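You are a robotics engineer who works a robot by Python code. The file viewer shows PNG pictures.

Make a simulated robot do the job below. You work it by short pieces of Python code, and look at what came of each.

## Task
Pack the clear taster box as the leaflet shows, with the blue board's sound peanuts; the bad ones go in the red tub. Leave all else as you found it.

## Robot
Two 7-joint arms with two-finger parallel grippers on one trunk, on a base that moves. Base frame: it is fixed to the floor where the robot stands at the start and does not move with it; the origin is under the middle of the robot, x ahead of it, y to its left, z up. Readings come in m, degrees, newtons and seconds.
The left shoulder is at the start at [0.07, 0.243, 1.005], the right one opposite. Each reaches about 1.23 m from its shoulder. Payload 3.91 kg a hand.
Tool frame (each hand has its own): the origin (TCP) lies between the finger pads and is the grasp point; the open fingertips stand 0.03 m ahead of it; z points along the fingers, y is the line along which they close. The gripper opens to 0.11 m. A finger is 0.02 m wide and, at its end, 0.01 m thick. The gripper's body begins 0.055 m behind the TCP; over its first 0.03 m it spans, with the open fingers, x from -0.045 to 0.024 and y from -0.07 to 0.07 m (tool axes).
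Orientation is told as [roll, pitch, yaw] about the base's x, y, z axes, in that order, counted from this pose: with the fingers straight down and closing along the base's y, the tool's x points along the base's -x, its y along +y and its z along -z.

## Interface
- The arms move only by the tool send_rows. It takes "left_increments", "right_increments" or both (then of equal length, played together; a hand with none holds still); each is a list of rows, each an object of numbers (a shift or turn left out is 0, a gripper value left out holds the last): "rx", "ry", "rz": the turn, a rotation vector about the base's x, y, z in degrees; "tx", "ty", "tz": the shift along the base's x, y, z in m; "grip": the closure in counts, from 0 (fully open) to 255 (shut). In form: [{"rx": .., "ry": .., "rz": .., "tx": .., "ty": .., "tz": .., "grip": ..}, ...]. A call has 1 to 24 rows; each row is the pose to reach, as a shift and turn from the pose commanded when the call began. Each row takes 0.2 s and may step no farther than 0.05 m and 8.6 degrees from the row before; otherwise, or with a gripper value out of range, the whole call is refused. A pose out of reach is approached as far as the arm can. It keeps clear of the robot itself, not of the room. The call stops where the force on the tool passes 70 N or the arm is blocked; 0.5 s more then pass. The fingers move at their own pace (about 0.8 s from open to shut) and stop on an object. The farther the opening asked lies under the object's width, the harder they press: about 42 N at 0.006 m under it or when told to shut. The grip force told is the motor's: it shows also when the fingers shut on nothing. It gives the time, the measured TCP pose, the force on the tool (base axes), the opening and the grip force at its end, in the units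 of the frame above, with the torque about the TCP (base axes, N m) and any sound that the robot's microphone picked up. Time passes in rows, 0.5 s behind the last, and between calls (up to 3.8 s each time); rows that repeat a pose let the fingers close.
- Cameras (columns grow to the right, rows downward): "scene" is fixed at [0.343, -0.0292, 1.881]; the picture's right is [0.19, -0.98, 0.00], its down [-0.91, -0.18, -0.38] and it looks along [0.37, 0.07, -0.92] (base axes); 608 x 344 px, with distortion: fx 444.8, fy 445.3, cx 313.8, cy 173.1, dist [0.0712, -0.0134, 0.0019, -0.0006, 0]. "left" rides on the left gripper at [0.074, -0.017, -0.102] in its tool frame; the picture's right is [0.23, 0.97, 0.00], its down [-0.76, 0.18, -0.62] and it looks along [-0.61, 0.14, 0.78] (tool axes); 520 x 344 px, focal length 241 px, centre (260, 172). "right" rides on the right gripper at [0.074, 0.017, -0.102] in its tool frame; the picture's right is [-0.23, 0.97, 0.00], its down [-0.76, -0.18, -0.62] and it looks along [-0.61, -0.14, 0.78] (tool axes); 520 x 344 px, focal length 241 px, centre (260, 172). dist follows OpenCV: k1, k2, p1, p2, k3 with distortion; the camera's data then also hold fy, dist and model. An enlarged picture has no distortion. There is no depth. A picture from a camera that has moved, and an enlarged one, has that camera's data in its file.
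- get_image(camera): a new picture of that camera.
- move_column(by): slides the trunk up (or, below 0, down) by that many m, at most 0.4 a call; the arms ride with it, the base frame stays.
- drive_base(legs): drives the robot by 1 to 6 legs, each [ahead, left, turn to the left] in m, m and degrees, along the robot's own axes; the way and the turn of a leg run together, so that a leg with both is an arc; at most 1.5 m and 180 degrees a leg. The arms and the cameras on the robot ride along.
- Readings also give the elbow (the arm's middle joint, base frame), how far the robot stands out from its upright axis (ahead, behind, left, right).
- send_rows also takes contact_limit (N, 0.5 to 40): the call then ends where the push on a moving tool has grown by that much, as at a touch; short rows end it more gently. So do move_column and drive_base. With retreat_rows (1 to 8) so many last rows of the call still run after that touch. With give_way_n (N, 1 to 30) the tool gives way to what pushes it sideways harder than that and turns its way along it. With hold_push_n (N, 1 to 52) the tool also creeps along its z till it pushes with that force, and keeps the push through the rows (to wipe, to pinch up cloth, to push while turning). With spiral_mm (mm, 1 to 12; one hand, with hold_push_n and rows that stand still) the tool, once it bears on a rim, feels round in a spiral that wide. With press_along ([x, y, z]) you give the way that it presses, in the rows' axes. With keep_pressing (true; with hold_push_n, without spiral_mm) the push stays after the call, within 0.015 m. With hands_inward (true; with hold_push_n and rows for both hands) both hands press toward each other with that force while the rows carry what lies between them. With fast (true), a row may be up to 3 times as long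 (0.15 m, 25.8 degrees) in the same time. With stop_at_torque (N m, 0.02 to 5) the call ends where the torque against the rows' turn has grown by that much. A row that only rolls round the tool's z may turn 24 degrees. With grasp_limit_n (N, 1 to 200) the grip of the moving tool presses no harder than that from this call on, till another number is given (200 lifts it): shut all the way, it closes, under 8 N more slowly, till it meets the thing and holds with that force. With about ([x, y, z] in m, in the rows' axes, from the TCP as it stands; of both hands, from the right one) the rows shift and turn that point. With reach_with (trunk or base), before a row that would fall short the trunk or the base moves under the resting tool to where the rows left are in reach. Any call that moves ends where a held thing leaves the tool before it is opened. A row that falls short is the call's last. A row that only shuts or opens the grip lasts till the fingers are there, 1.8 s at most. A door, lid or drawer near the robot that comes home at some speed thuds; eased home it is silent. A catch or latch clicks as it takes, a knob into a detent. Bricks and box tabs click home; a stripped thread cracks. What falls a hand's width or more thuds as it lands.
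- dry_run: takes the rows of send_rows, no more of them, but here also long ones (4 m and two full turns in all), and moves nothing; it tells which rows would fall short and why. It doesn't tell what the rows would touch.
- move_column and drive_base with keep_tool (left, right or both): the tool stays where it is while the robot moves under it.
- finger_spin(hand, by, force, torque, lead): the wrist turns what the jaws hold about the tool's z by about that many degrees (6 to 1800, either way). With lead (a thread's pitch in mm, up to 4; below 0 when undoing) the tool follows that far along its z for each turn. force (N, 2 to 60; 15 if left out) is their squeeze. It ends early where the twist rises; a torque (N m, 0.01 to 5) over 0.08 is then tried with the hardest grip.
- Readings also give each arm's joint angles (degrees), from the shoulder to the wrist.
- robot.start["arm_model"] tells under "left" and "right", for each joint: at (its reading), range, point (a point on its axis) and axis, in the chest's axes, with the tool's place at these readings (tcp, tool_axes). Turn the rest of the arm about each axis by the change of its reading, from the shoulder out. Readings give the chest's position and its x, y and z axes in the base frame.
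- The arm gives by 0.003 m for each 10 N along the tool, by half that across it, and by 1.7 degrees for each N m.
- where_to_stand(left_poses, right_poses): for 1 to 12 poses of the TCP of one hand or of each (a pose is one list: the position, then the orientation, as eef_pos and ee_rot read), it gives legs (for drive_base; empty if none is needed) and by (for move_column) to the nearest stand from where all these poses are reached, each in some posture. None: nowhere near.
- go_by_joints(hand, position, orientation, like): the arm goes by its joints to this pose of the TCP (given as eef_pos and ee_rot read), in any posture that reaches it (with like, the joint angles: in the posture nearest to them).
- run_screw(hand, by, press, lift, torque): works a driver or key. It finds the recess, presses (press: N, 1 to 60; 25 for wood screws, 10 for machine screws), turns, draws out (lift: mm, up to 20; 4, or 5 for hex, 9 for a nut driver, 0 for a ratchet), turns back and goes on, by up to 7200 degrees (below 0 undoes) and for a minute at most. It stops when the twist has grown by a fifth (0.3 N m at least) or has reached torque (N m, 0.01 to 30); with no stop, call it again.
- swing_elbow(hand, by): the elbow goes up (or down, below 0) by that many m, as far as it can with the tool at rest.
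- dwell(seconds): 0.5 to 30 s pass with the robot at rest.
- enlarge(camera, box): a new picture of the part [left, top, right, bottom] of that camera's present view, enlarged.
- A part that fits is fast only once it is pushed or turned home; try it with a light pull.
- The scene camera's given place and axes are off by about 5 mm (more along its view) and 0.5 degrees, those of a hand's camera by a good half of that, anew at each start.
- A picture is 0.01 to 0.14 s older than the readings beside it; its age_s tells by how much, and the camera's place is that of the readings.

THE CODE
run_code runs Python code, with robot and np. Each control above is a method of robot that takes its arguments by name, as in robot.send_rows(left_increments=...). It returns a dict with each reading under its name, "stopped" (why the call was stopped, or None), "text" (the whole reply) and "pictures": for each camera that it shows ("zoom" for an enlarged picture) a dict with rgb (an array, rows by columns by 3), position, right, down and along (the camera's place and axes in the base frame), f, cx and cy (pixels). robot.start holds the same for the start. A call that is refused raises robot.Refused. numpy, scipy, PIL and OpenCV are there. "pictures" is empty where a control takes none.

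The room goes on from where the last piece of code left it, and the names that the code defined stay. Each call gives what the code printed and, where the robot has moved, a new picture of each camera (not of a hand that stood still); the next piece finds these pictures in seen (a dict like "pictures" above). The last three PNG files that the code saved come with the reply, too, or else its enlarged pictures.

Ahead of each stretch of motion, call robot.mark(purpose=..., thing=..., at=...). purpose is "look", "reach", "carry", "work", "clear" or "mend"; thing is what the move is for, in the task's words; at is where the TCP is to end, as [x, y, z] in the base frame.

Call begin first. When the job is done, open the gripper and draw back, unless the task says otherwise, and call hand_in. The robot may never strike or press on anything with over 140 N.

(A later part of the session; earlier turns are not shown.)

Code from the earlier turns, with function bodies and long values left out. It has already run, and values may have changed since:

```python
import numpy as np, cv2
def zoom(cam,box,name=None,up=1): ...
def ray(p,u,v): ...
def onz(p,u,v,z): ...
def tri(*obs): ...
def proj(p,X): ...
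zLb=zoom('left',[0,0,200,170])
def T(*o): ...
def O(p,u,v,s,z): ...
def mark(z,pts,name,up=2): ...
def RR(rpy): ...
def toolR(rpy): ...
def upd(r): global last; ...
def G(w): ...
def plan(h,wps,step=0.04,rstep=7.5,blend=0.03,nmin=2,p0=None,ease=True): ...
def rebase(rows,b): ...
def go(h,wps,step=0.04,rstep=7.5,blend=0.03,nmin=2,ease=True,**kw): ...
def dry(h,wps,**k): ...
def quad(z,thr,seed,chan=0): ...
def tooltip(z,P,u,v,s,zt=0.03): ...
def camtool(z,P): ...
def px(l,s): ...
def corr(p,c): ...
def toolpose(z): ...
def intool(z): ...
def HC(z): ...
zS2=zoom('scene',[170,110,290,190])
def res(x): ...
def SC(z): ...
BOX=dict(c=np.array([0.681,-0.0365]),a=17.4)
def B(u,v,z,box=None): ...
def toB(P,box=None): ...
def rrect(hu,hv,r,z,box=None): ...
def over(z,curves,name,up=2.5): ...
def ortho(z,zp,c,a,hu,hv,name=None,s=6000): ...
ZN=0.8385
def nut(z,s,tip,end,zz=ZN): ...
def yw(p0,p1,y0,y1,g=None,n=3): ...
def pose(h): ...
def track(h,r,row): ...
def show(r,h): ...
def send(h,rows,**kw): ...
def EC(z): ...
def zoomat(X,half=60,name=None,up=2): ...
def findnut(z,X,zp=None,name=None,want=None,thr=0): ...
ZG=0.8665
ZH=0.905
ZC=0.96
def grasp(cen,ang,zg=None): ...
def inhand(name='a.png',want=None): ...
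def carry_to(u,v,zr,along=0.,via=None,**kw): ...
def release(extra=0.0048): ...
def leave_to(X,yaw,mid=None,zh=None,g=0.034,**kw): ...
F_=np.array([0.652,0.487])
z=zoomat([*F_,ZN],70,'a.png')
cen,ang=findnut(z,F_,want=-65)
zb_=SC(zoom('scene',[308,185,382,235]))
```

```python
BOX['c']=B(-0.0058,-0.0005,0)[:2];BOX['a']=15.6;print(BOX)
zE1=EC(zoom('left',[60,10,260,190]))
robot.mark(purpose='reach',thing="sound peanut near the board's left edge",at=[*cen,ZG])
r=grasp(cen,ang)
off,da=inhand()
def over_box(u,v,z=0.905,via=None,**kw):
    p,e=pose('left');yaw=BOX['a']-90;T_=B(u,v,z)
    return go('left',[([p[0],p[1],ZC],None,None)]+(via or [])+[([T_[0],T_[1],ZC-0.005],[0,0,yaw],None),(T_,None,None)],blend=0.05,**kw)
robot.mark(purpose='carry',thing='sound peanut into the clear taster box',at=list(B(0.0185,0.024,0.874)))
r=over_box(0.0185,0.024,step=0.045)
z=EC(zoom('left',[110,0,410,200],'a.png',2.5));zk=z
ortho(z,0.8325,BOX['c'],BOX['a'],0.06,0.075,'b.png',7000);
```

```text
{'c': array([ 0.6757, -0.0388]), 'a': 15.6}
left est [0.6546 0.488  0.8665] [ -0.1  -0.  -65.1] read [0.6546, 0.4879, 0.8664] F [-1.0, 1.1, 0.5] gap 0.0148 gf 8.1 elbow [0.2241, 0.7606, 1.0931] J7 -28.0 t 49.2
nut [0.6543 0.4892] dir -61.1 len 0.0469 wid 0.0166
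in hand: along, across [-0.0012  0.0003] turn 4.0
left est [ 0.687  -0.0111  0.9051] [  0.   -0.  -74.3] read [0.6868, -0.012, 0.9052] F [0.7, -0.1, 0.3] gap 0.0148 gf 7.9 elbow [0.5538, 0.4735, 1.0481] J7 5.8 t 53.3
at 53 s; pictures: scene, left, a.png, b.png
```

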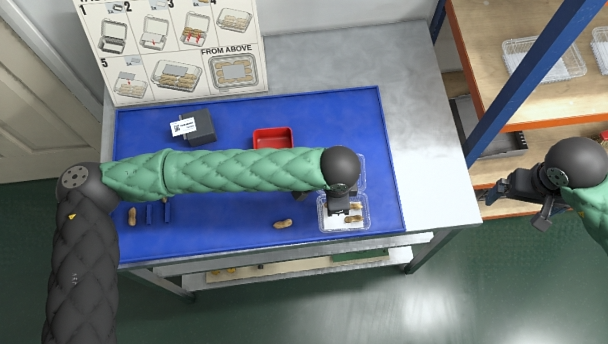

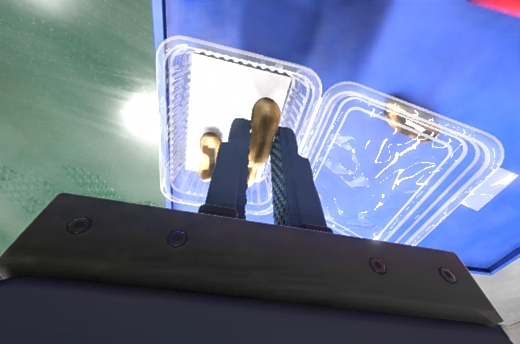

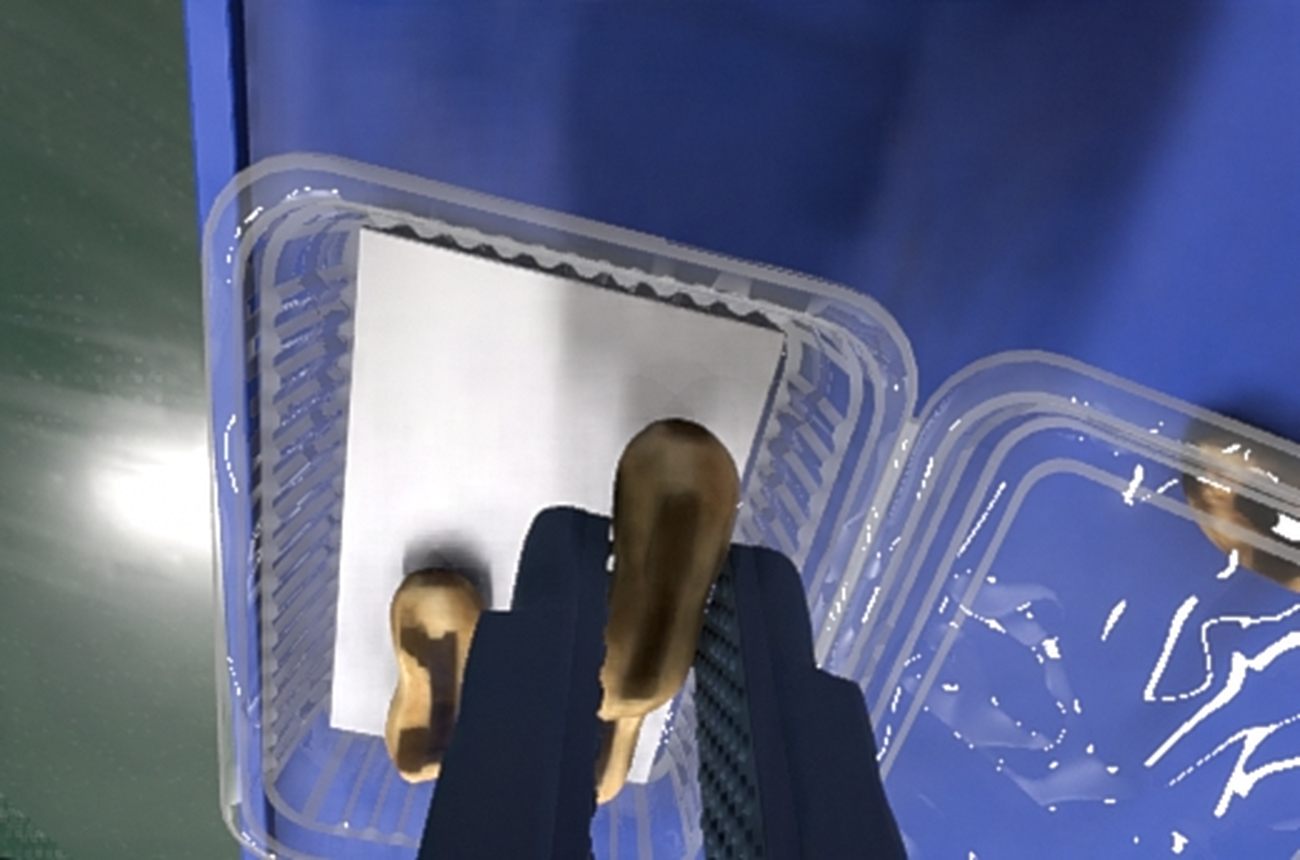

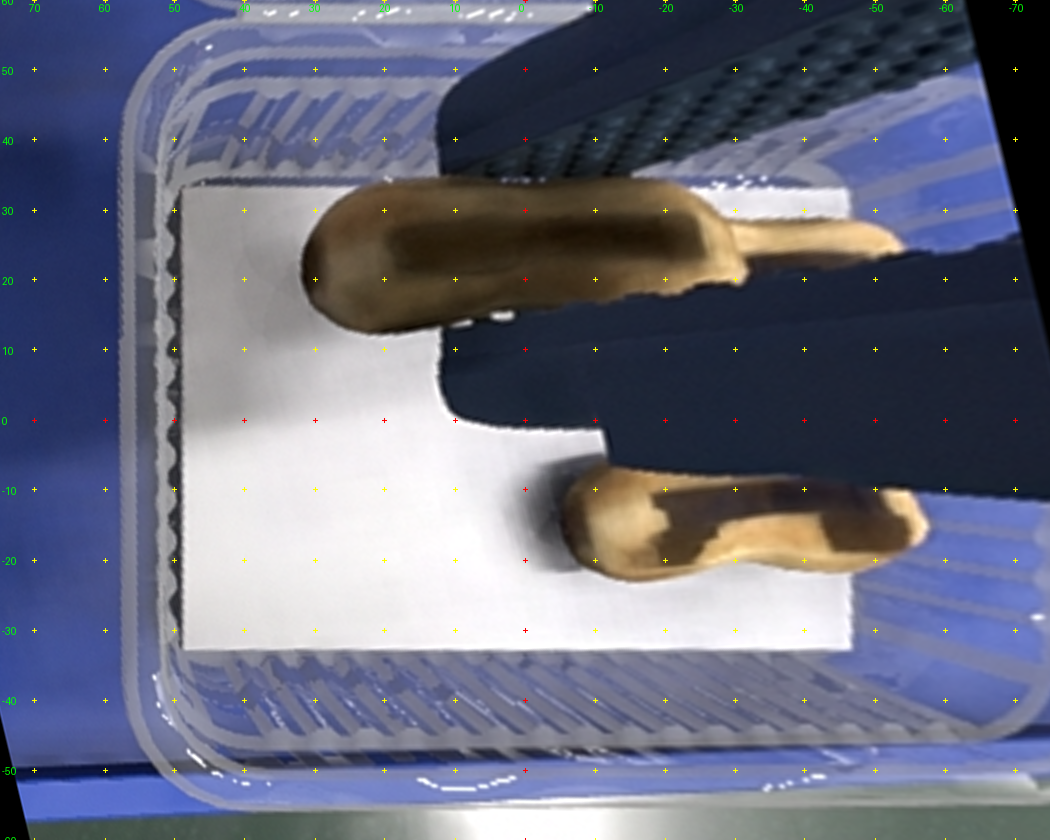

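```python
def lower(u,v,zr):
    return go('left',[(B(u,v,zr),[0,0,BOX['a']-90],None)],step=0.011)
r=lower(0.0185,0.0235,0.874)
z=EC(zoom('left',[110,0,410,200]));ortho(z,0.8325,BOX['c'],BOX['a'],0.05,0.07,'a.png',6000)
robot.mark(purpose='clear',thing='sound peanut in the box',at=list(pose('left')[0]))
r=release()
z=EC(zoom('left',[110,0,410,200]));ortho(z,0.8325,BOX['c'],BOX['a'],0.05,0.07,'b.png',6000);
```

```text
left est [ 0.687  -0.0112  0.8742] [  0.   -0.  -74.3] read [0.6865, -0.011, 0.8747] F [0.0, 0.5, 0.2] gap 0.0148 gf 8.2 elbow [0.5495, 0.4731, 1.0362] J7 5.3 t 54.4
left est [ 0.6869 -0.0111  0.8742] [  0.   -0.  -74.3] read [0.6863, -0.011, 0.8744] F [-0.2, 0.0, -0.4] gap 0.0198 gf 0.0 elbow [0.5514, 0.4724, 1.0348] J7 5.3 t 55.0
at 55 s; pictures: scene, left, a.png, b.png
```

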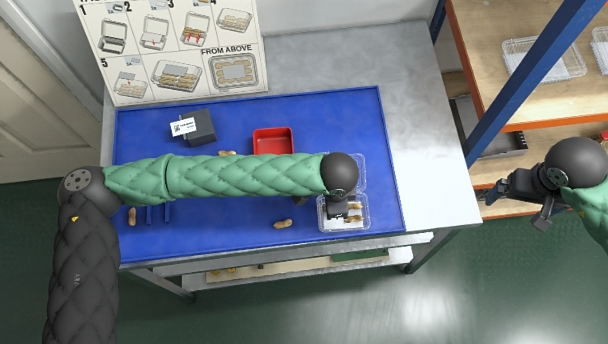

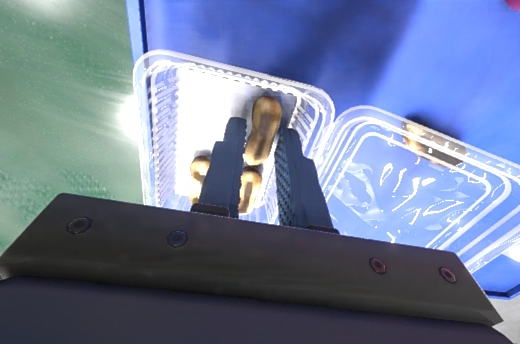

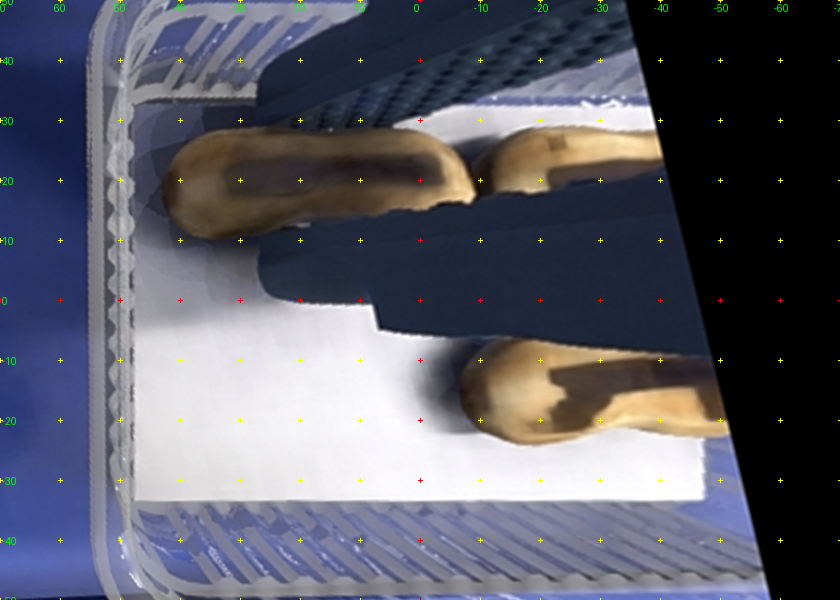

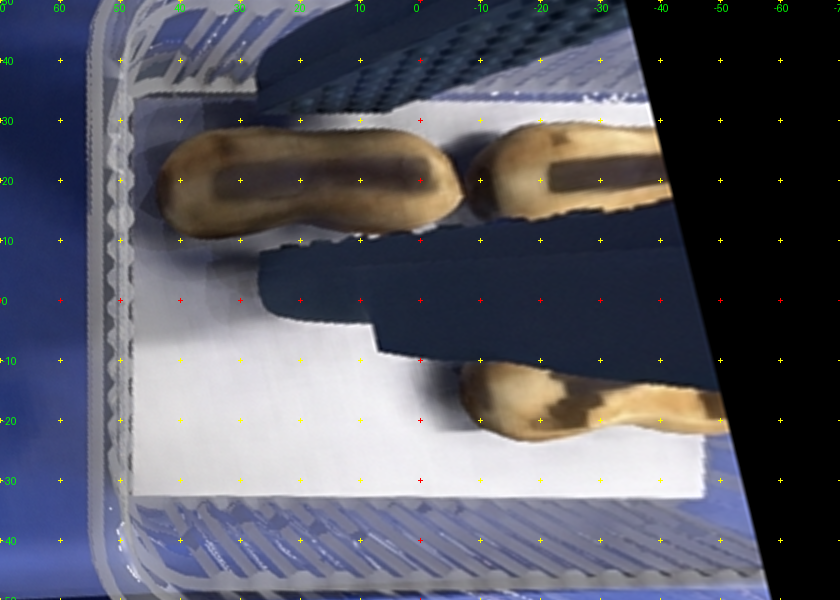

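```python
BOX['c']=B(0.0004,0,0)[:2]
robot.mark(purpose='mend',thing='front right peanut in the box',at=list(B(-0.040,-0.025,0.870)))
p,e=pose('left')
r=go('left',[([p[0],p[1],0.895],None,None),(B(0.012,0.017,0.908),None,G(0.024)),(B(-0.0305,-0.025,0.908),None,G(0.056)),(B(-0.0305,-0.025,0.897),None,None)],step=0.022,blend=0.01)
z=EC(zoom('left',[150,0,450,200],'a.png',2.5));ortho(z,0.8405,BOX['c'],BOX['a'],0.07,0.07,'b.png',6000);
p,e=pose('left');print(toB(p))
```

```text
left est [ 0.6535 -0.0707  0.897 ] [  0.   -0.  -74.3] read [0.6537, -0.0696, 0.8969] F [-0.7, 0.3, 0.0] gap 0.0557 gf 0.1 elbow [0.5724, 0.4267, 1.0417] J7 12.0 t 56.6
[-0.0303 -0.0247  0.897 ]
at 57 s; pictures: scene, left, a.png, b.png
```

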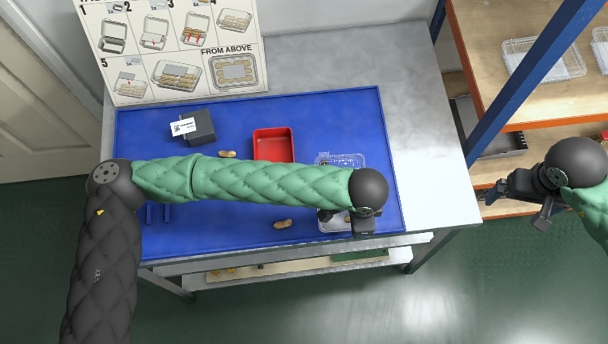

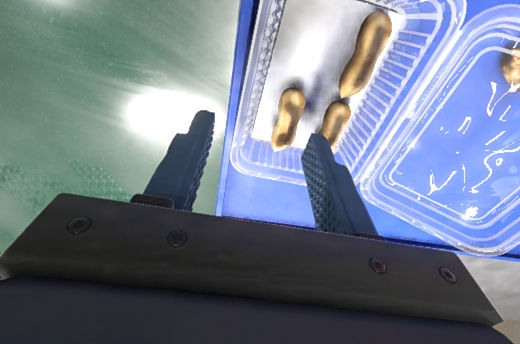

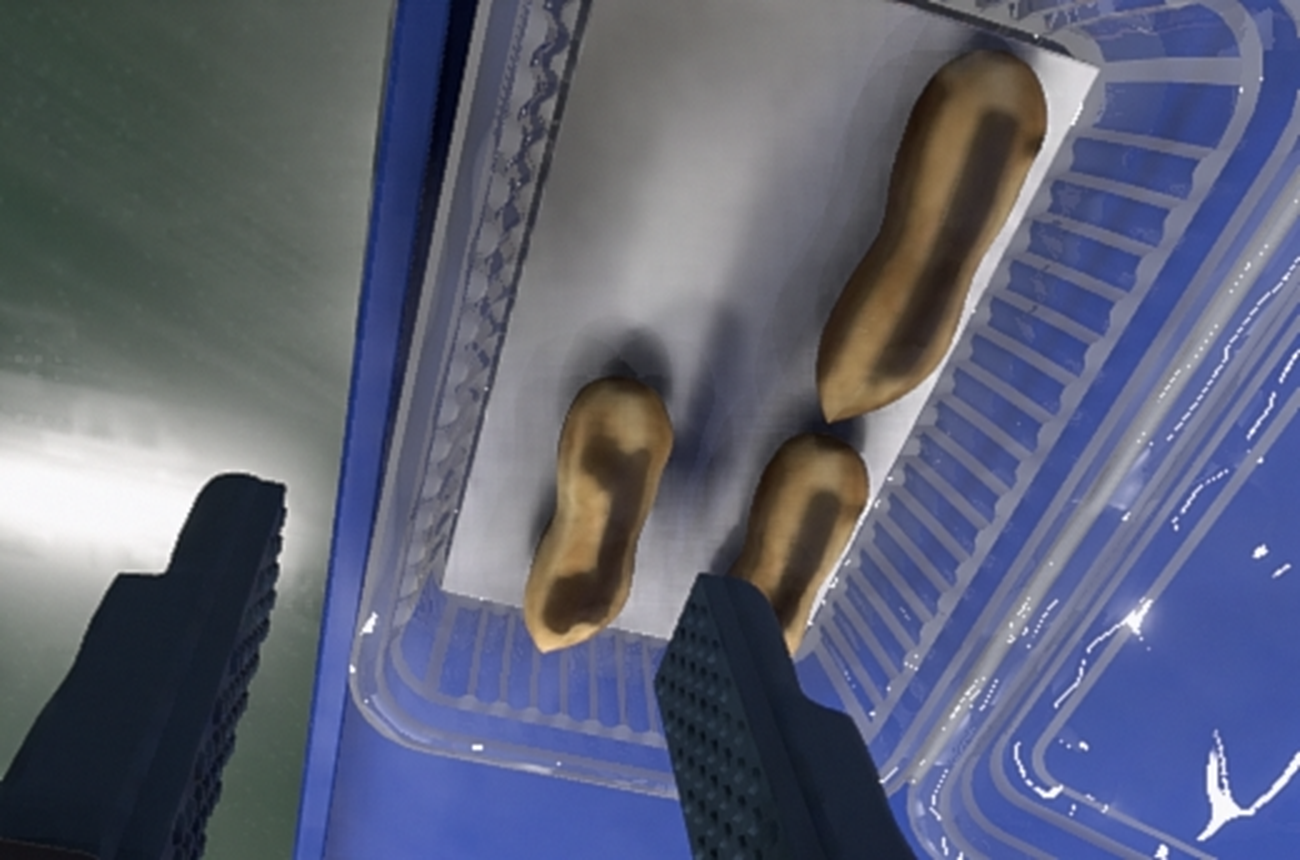

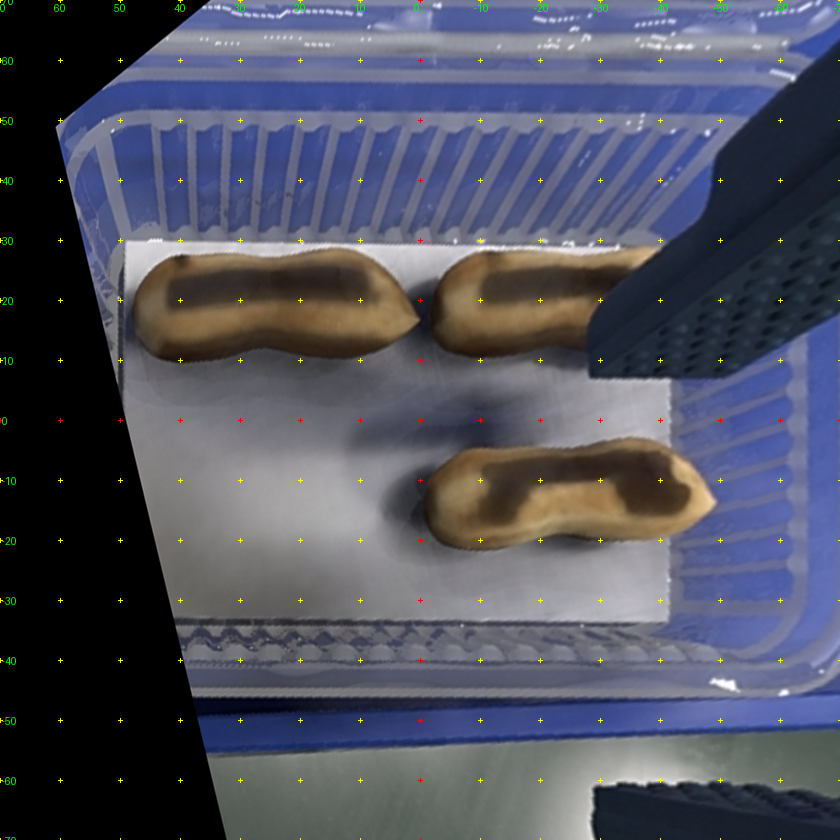

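```python
r=go('left',[(B(-0.0292,-0.025,0.885),None,None),(B(-0.0292,-0.025,0.869),None,None),(B(-0.0402,-0.025,0.869),None,None)],step=0.007,blend=0.003)
z=EC(zoom('left',[150,0,450,200]));ortho(z,0.8405,BOX['c'],BOX['a'],0.05,0.07,'a.png',6000);
cE,aE=findnut(zE1,[0.571,0.466],want=17)
```

```text
left est [ 0.644  -0.074   0.8691] [  0.    0.  -74.2] read [0.6436, -0.0751, 0.8693] F [0.2, 0.8, 0.2] gap 0.0557 gf 0.1 elbow [0.5709, 0.4234, 1.0276] J7 12.7 t 58.3
nut [0.5721 0.4665] dir 20.2 len 0.0477 wid 0.019
at 58 s; pictures: scene, left, a.png
```

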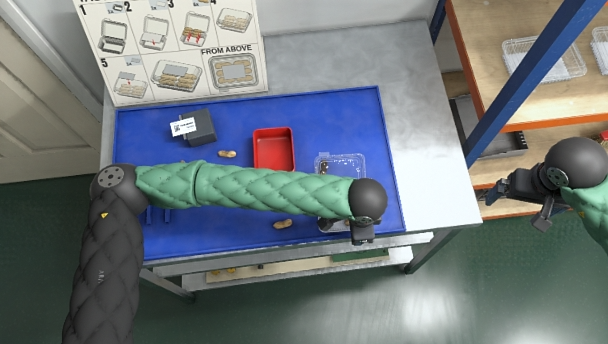

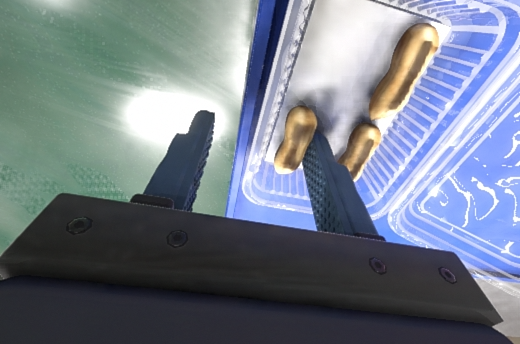

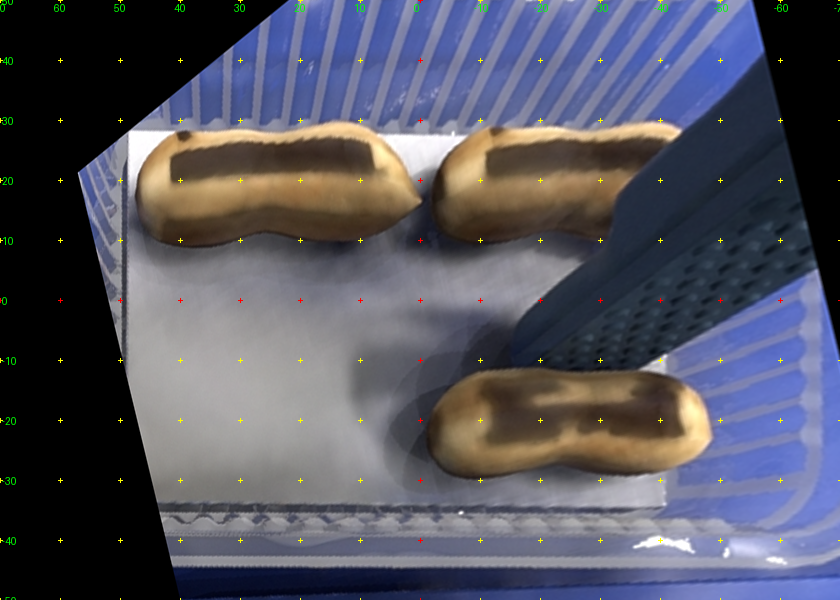

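```python
E_=np.array([0.572,0.4665])
robot.mark(purpose='reach',thing='sound peanut beside the blue bars',at=[*E_,ZG])
p,e=pose('left');q_=B(-0.0385,-0.025,0.9)
r=go('left',[(q_,None,None),([q_[0],q_[1],0.945],None,None),([*E_,0.945],[0,0,19],G(0.032)),([*E_,ZH],None,None)],blend=0.04,step=0.042)
z=zoomat([*E_,ZN],70,'a.png');cen,ang=findnut(z,E_,want=19)
zb_=SC(zoom('scene',[308,185,382,235]));ortho(zb_,0.840,BOX['c'],BOX['a'],0.06,0.075,'b.png',6000);
```

```text
left est [0.5721 0.4668 0.9051] [ 0.   0.  18.9] read [0.5724, 0.4678, 0.9053] F [-1.1, 0.0, 0.4] gap 0.0312 gf 0.0 elbow [0.1714, 0.776, 1.1082] J7 61.0 t 62.7
nut [0.572  0.4681] dir 19.5 len 0.0471 wid 0.0177
at 63 s; pictures: scene, left, a.png, b.png
```

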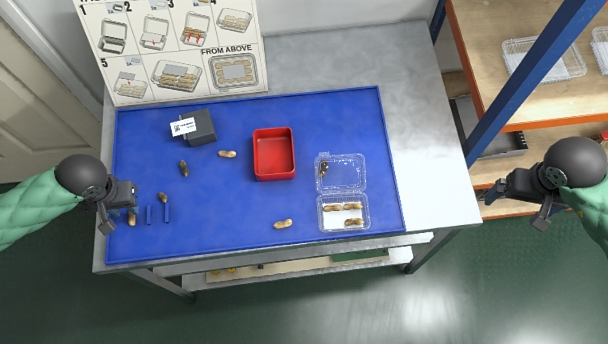

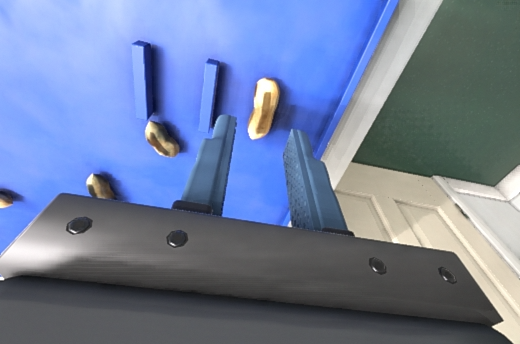

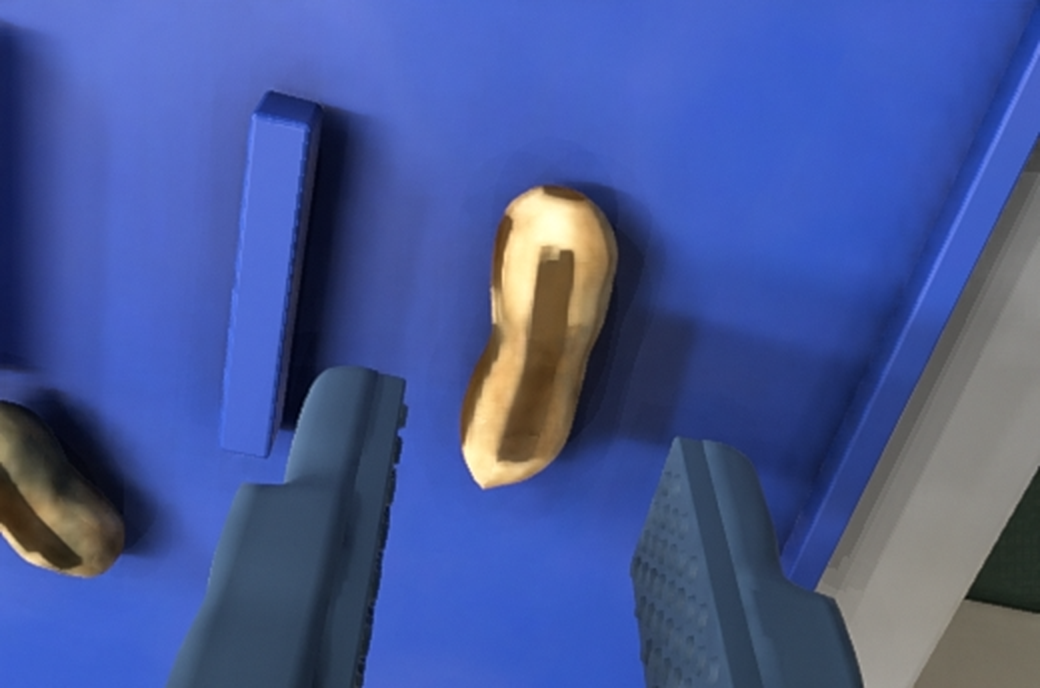

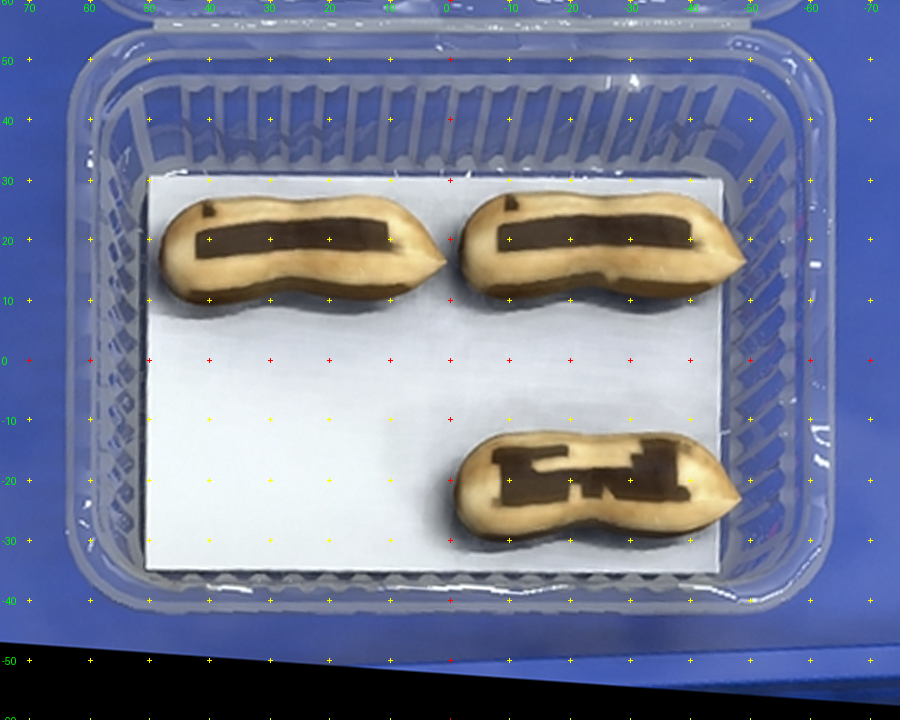

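```python
zbad2=EC(zoom('left',[100,85,230,175]));c2,a2=findnut(zbad2,[0.631,0.414],want=-131,name='c.png')
robot.mark(purpose='reach',thing='sound peanut beside the blue bars',at=[*cen,ZG])
r=grasp(cen,ang)
off,da=inhand()
robot.mark(purpose='carry',thing='sound peanut into the clear taster box',at=list(B(-0.0182,0.024,0.874)))
r=over_box(-0.018,0.0243+off[0],step=0.045)
z=EC(zoom('left',[110,0,410,200]));ortho(z,0.8325,BOX['c'],BOX['a'],0.06,0.075,'b.png',6000);
```

```text
nut [0.6343 0.4143] dir -120.7 len 0.0331 wid 0.0194
left est [0.5719 0.4676 0.8665] [ 0.1  0.1 19.5] read [0.5715, 0.4661, 0.8664] F [0.3, 0.5, 1.4] gap 0.0149 gf 7.5 elbow [0.1714, 0.773, 1.1059] J7 61.9 t 65.3
nut [0.5713 0.4679] dir 22.6 len 0.0467 wid 0.0167
in hand: along, across [-0.0005  0.0004] turn 3.2
left est [ 0.6523 -0.0204  0.905 ] [  0.   -0.  -74.3] read [0.6522, -0.0196, 0.905] F [0.1, 0.0, 0.3] gap 0.0149 gf 5.9 elbow [0.5515, 0.4732, 1.0426] J7 9.7 t 69.9
at 70 s; pictures: scene, left, c.png, a.png, b.png
```

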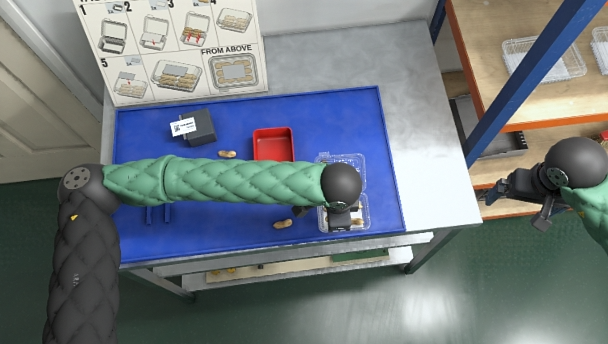

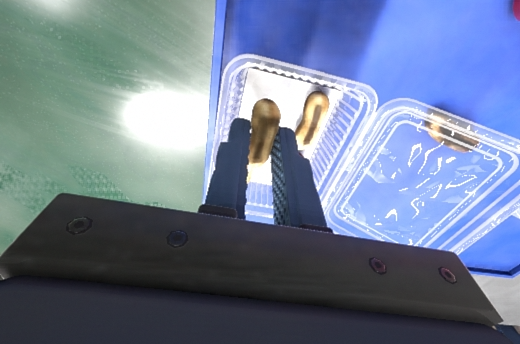

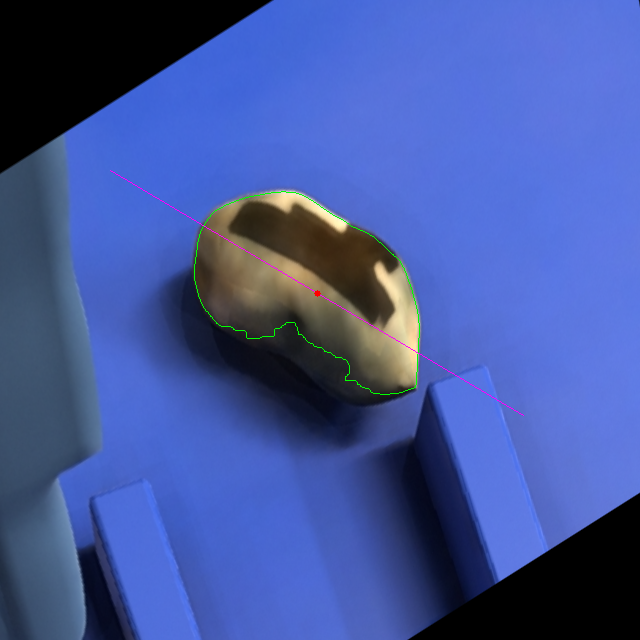

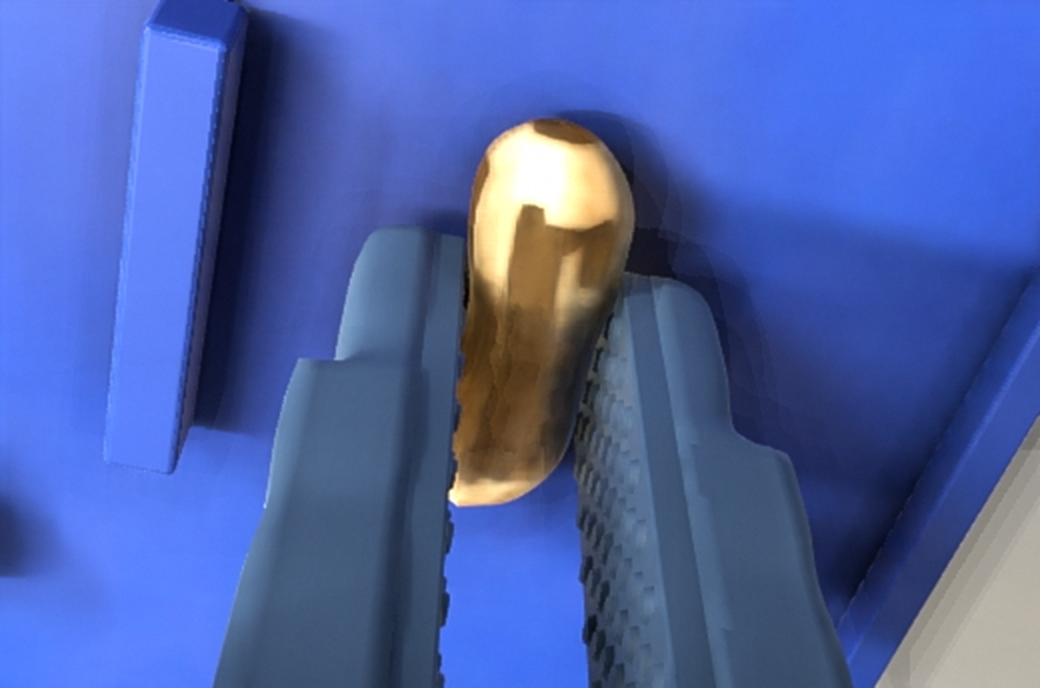

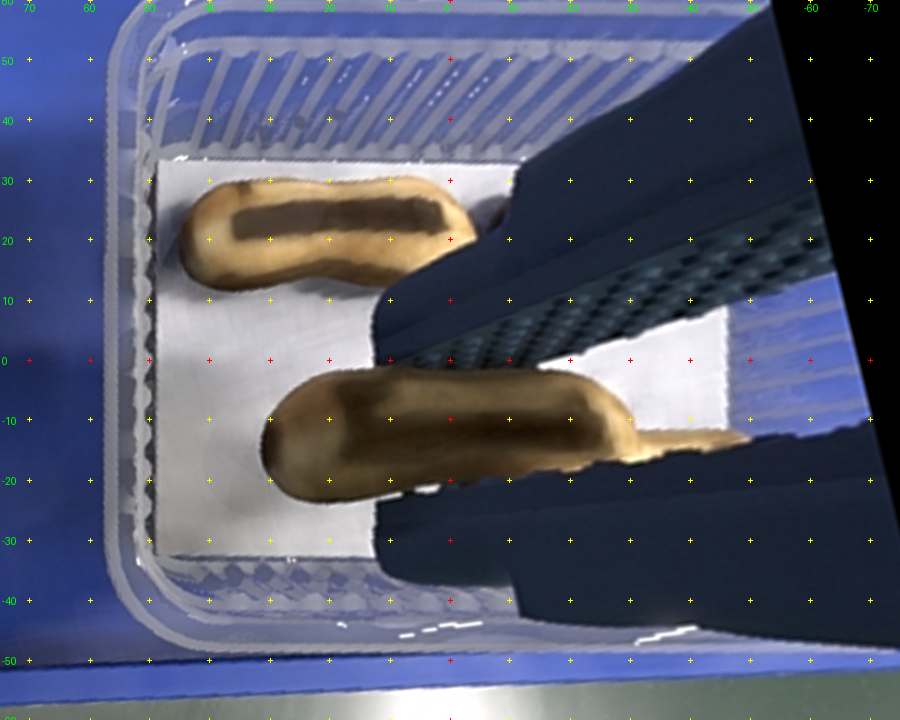

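```python
r=lower(-0.0178,0.0242,0.874)
z=EC(zoom('left',[110,0,410,200]));ortho(z,0.8325,BOX['c'],BOX['a'],0.05,0.07,'a.png',6000)
robot.mark(purpose='clear',thing='sound peanut in the box',at=list(pose('left')[0]))
r=release()
z=EC(zoom('left',[110,0,410,200]));ortho(z,0.8325,BOX['c'],BOX['a'],0.05,0.07,'b.png',6000);
print('tub');
tub=[O(SC(zS2),u,v,2,0.872) for u,v in [(803,170),(1135,143),(1168,535),(818,568)]];print(np.array(tub),np.mean(tub,0))
print(tri((SC(zS2),*px([(1160,520)],2)[0]),(HC(zLb),*px([(545,400)],2.2)[0])))
```

```text
left est [ 0.6525 -0.0201  0.8743] [  0.    0.  -74.4] read [0.6528, -0.0199, 0.8752] F [0.1, 0.0, -0.3] gap 0.0149 gf 7.1 elbow [0.5477, 0.4734, 1.0274] J7 8.8 t 71.1
left est [ 0.6527 -0.0199  0.8742] [  0.    0.  -74.4] read [0.6532, -0.019, 0.874] F [0.4, 0.9, 0.6] gap 0.0201 gf 0.0 elbow [0.5483, 0.4741, 1.0252] J7 8.8 t 71.7
tub
[[0.8439 0.231  0.872 ]
 [0.8729 0.1355 0.872 ]
 [0.7501 0.0984 0.872 ]
 [0.7198 0.1946 0.872 ]] [0.7967 0.1649 0.872 ]
(array([0.7534, 0.1016, 0.8713]), [0.001, 0.001])
at 72 s; pictures: scene, left, a.png, b.png
```

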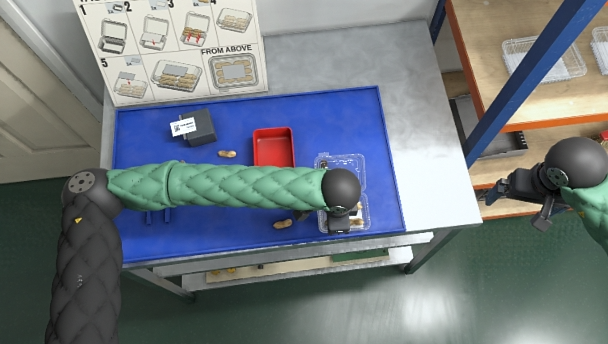

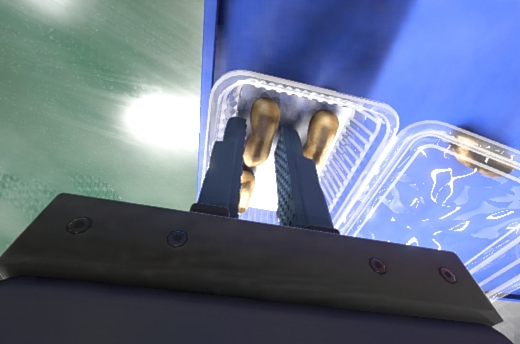

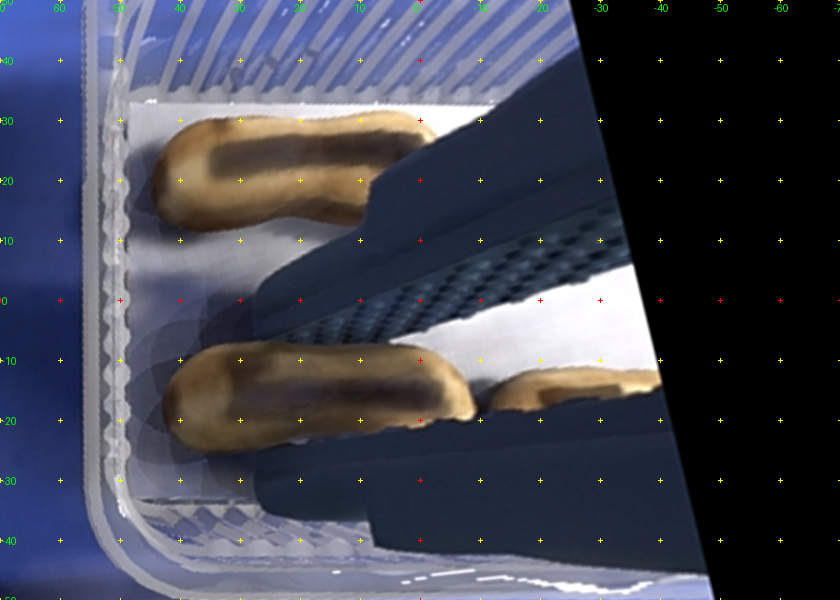

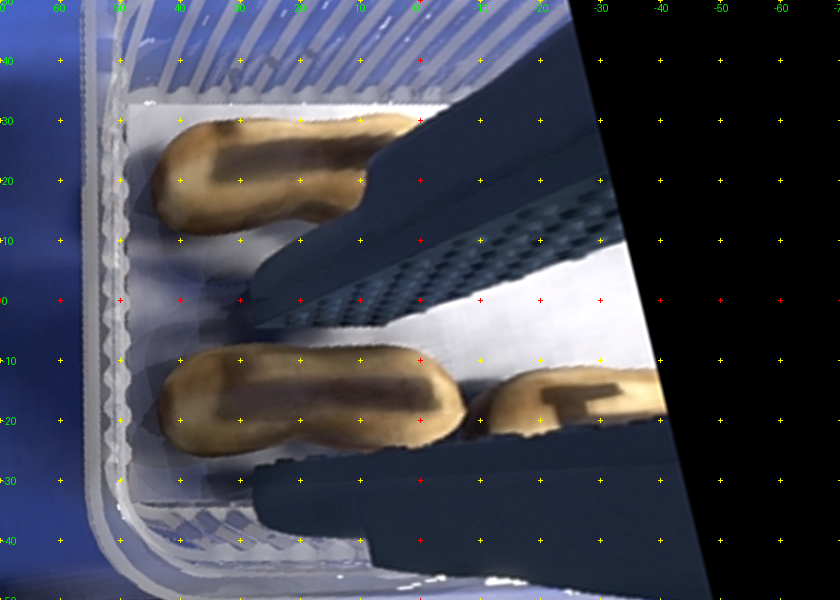

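```python
X_=np.array([0.7175,0.3855])
robot.mark(purpose='reach',thing='bad (mouldy) peanut',at=[*X_,ZG])
p,e=pose('left')
r=go('left',[([p[0],p[1],0.9],None,None),([p[0],p[1],0.95],None,None),([*X_,0.95],[0,0,32],G(0.034)),([*X_,ZH],None,None)],blend=0.04,step=0.042,rstep=8.2)
z=zoomat([*X_,ZN],70,'a.png');cen,ang=findnut(z,X_,want=32,name='c.png',thr=-12)
zb_=SC(zoom('scene',[308,185,382,235]));ortho(zb_,0.840,BOX['c'],BOX['a'],0.06,0.075,'b.png',6000);
```

```text
left est [0.7177 0.3857 0.9049] [ 0.   0.  31.9] read [0.7184, 0.3864, 0.9044] F [0.6, 0.1, 0.0] gap 0.0343 gf 0.0 elbow [0.3289, 0.7158, 1.0758] J7 76.8 t 75.6
nut [0.7185 0.3852] dir 36.1 len 0.0475 wid 0.0173
at 76 s; pictures: scene, left, a.png, c.png, b.png
```

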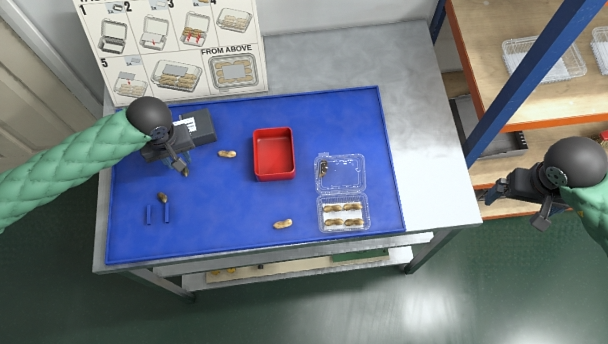

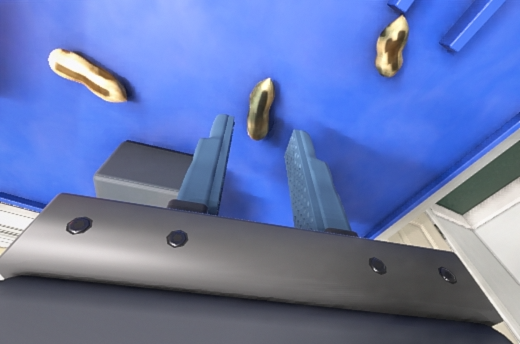

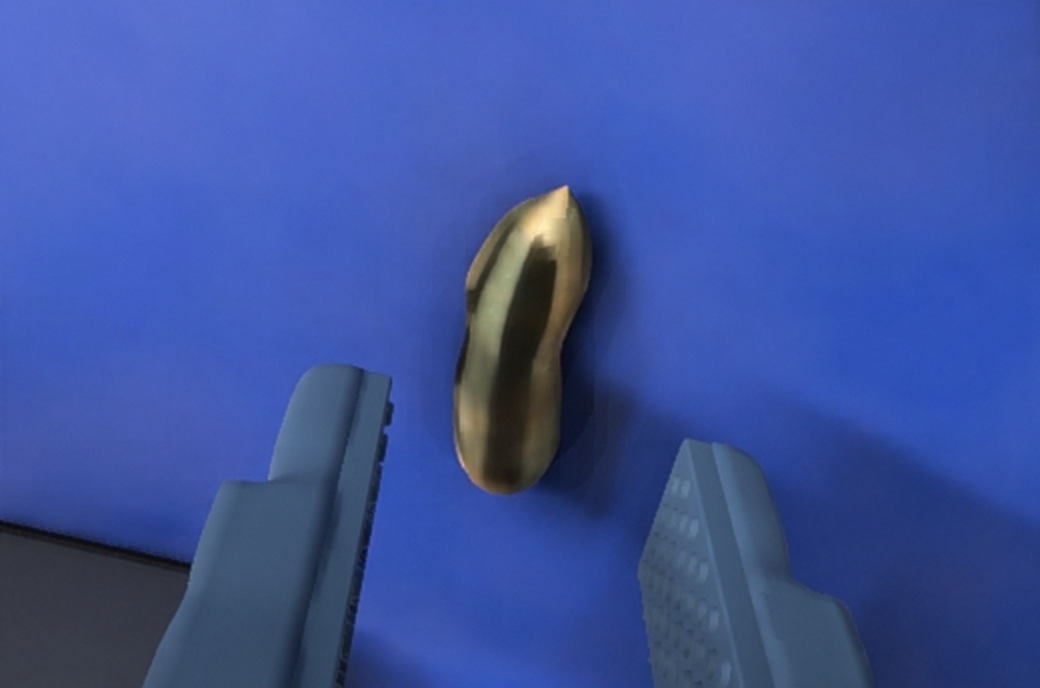

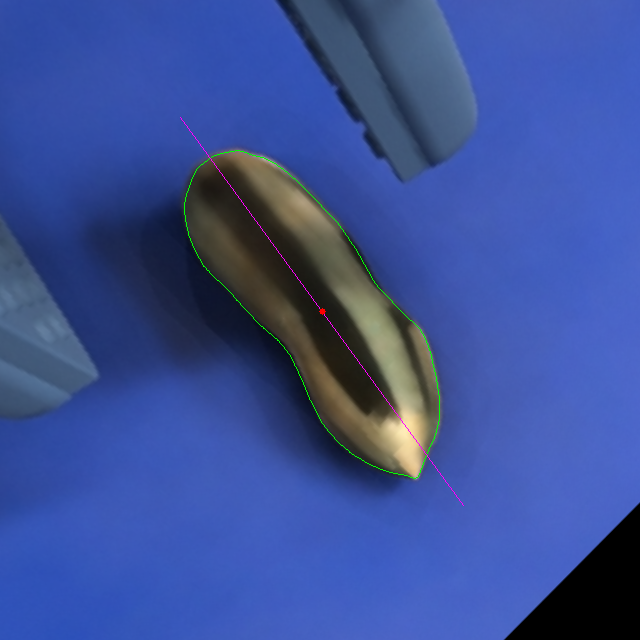

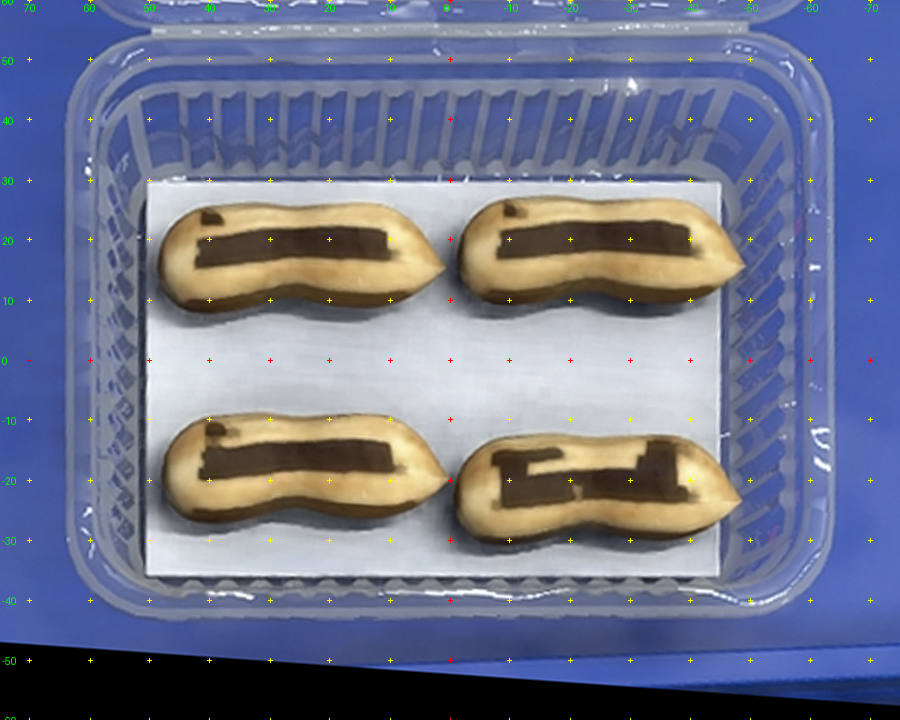

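```python
zBn=EC(zoom('left',[20,25,170,125]));cB,aB=findnut(zBn,[0.779,0.289],want=97)
robot.mark(purpose='reach',thing='bad (mouldy) peanut',at=[*cen,ZG])
r=grasp(cen,ang-1,0.866)
assert 0.008<r['left_finger_gap']<0.022
def to_tub(X,yaw,via=None,zc=0.945):
    p,e=pose('left')
    robot.mark(purpose='carry',thing='bad peanut into the red tub',at=[*X,0.876])
    r=go('left',[([p[0],p[1],zc],None,None)]+(via or [])+[([*X,zc],[0,0,yaw],None),([*X,0.876],None,None)],blend=0.035,step=0.035,rstep=8)
    return r
r=to_tub([0.815,0.171],72)
```

```text
nut [0.7807 0.291 ] dir 100.7 len 0.0482 wid 0.0212
left est [0.7187 0.3849 0.8661] [ 0.   0.  35.1] read [0.7191, 0.3837, 0.8663] F [0.1, -1.1, 0.2] gap 0.015 gf 6.6 elbow [0.331, 0.71, 1.0554] J7 80.1 t 79.3
left est [0.8151 0.171  0.8762] [-0.  -0.1 71.9] read [0.8156, 0.1711, 0.8769] F [-0.2, 0.5, -0.3] gap 0.0149 gf 6.3 elbow [0.4941, 0.5631, 1.0294] J7 127.6 t 82.8
at 83 s; pictures: scene, left, 136_zoom.png
```

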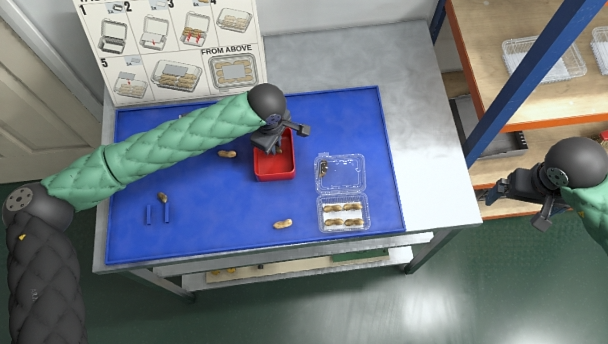

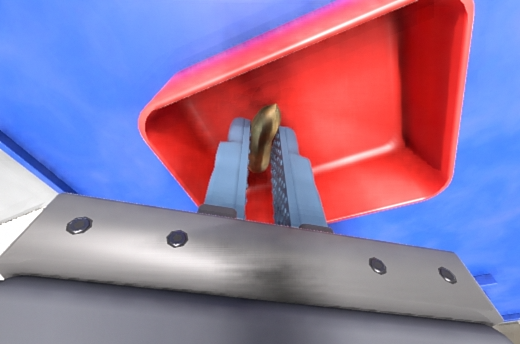

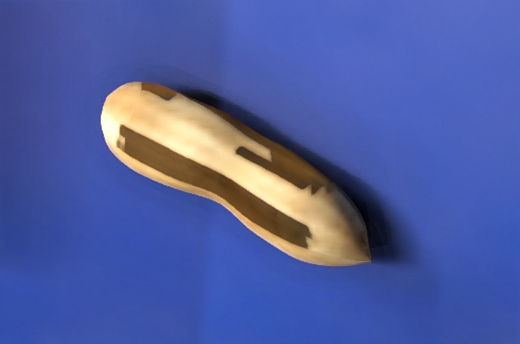

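```python
robot.mark(purpose='clear',thing='bad peanut in the red tub',at=list(pose('left')[0]))
r=send('left',[dict(grip=G(0.032))])
B_=np.array([0.7805,0.2905]);p,e=pose('left')
robot.mark(purpose='reach',thing='sound peanut left of the red tub',at=[*B_,ZG])
r=go('left',[([p[0],p[1],0.935],None,None),([*B_,0.935],[0,0,98.5],None),([*B_,ZH],None,None)],blend=0.025,step=0.03)
z=zoomat([*B_,ZN],70,'a.png');cen,ang=findnut(z,B_,want=98,name='b.png')
```

```text
left est [0.8152 0.171  0.8763] [-0.  -0.1 71.9] read [0.8154, 0.171, 0.8765] F [-0.2, -0.5, -0.4] gap 0.0321 gf 0.0 elbow [0.4947, 0.5649, 1.033] J7 127.6 t 83.6
left est [0.7803 0.2909 0.9049] [ 0.   0.  98.5] read [0.7798, 0.2923, 0.9047] F [-0.8, -0.4, 0.0] gap 0.0321 gf 0.2 elbow [0.4209, 0.6444, 1.0469] J7 148.2 t 85.6
nut [0.7785 0.2911] dir 99.2 len 0.0471 wid 0.0176
at 86 s; pictures: scene, left, a.png, b.png
```

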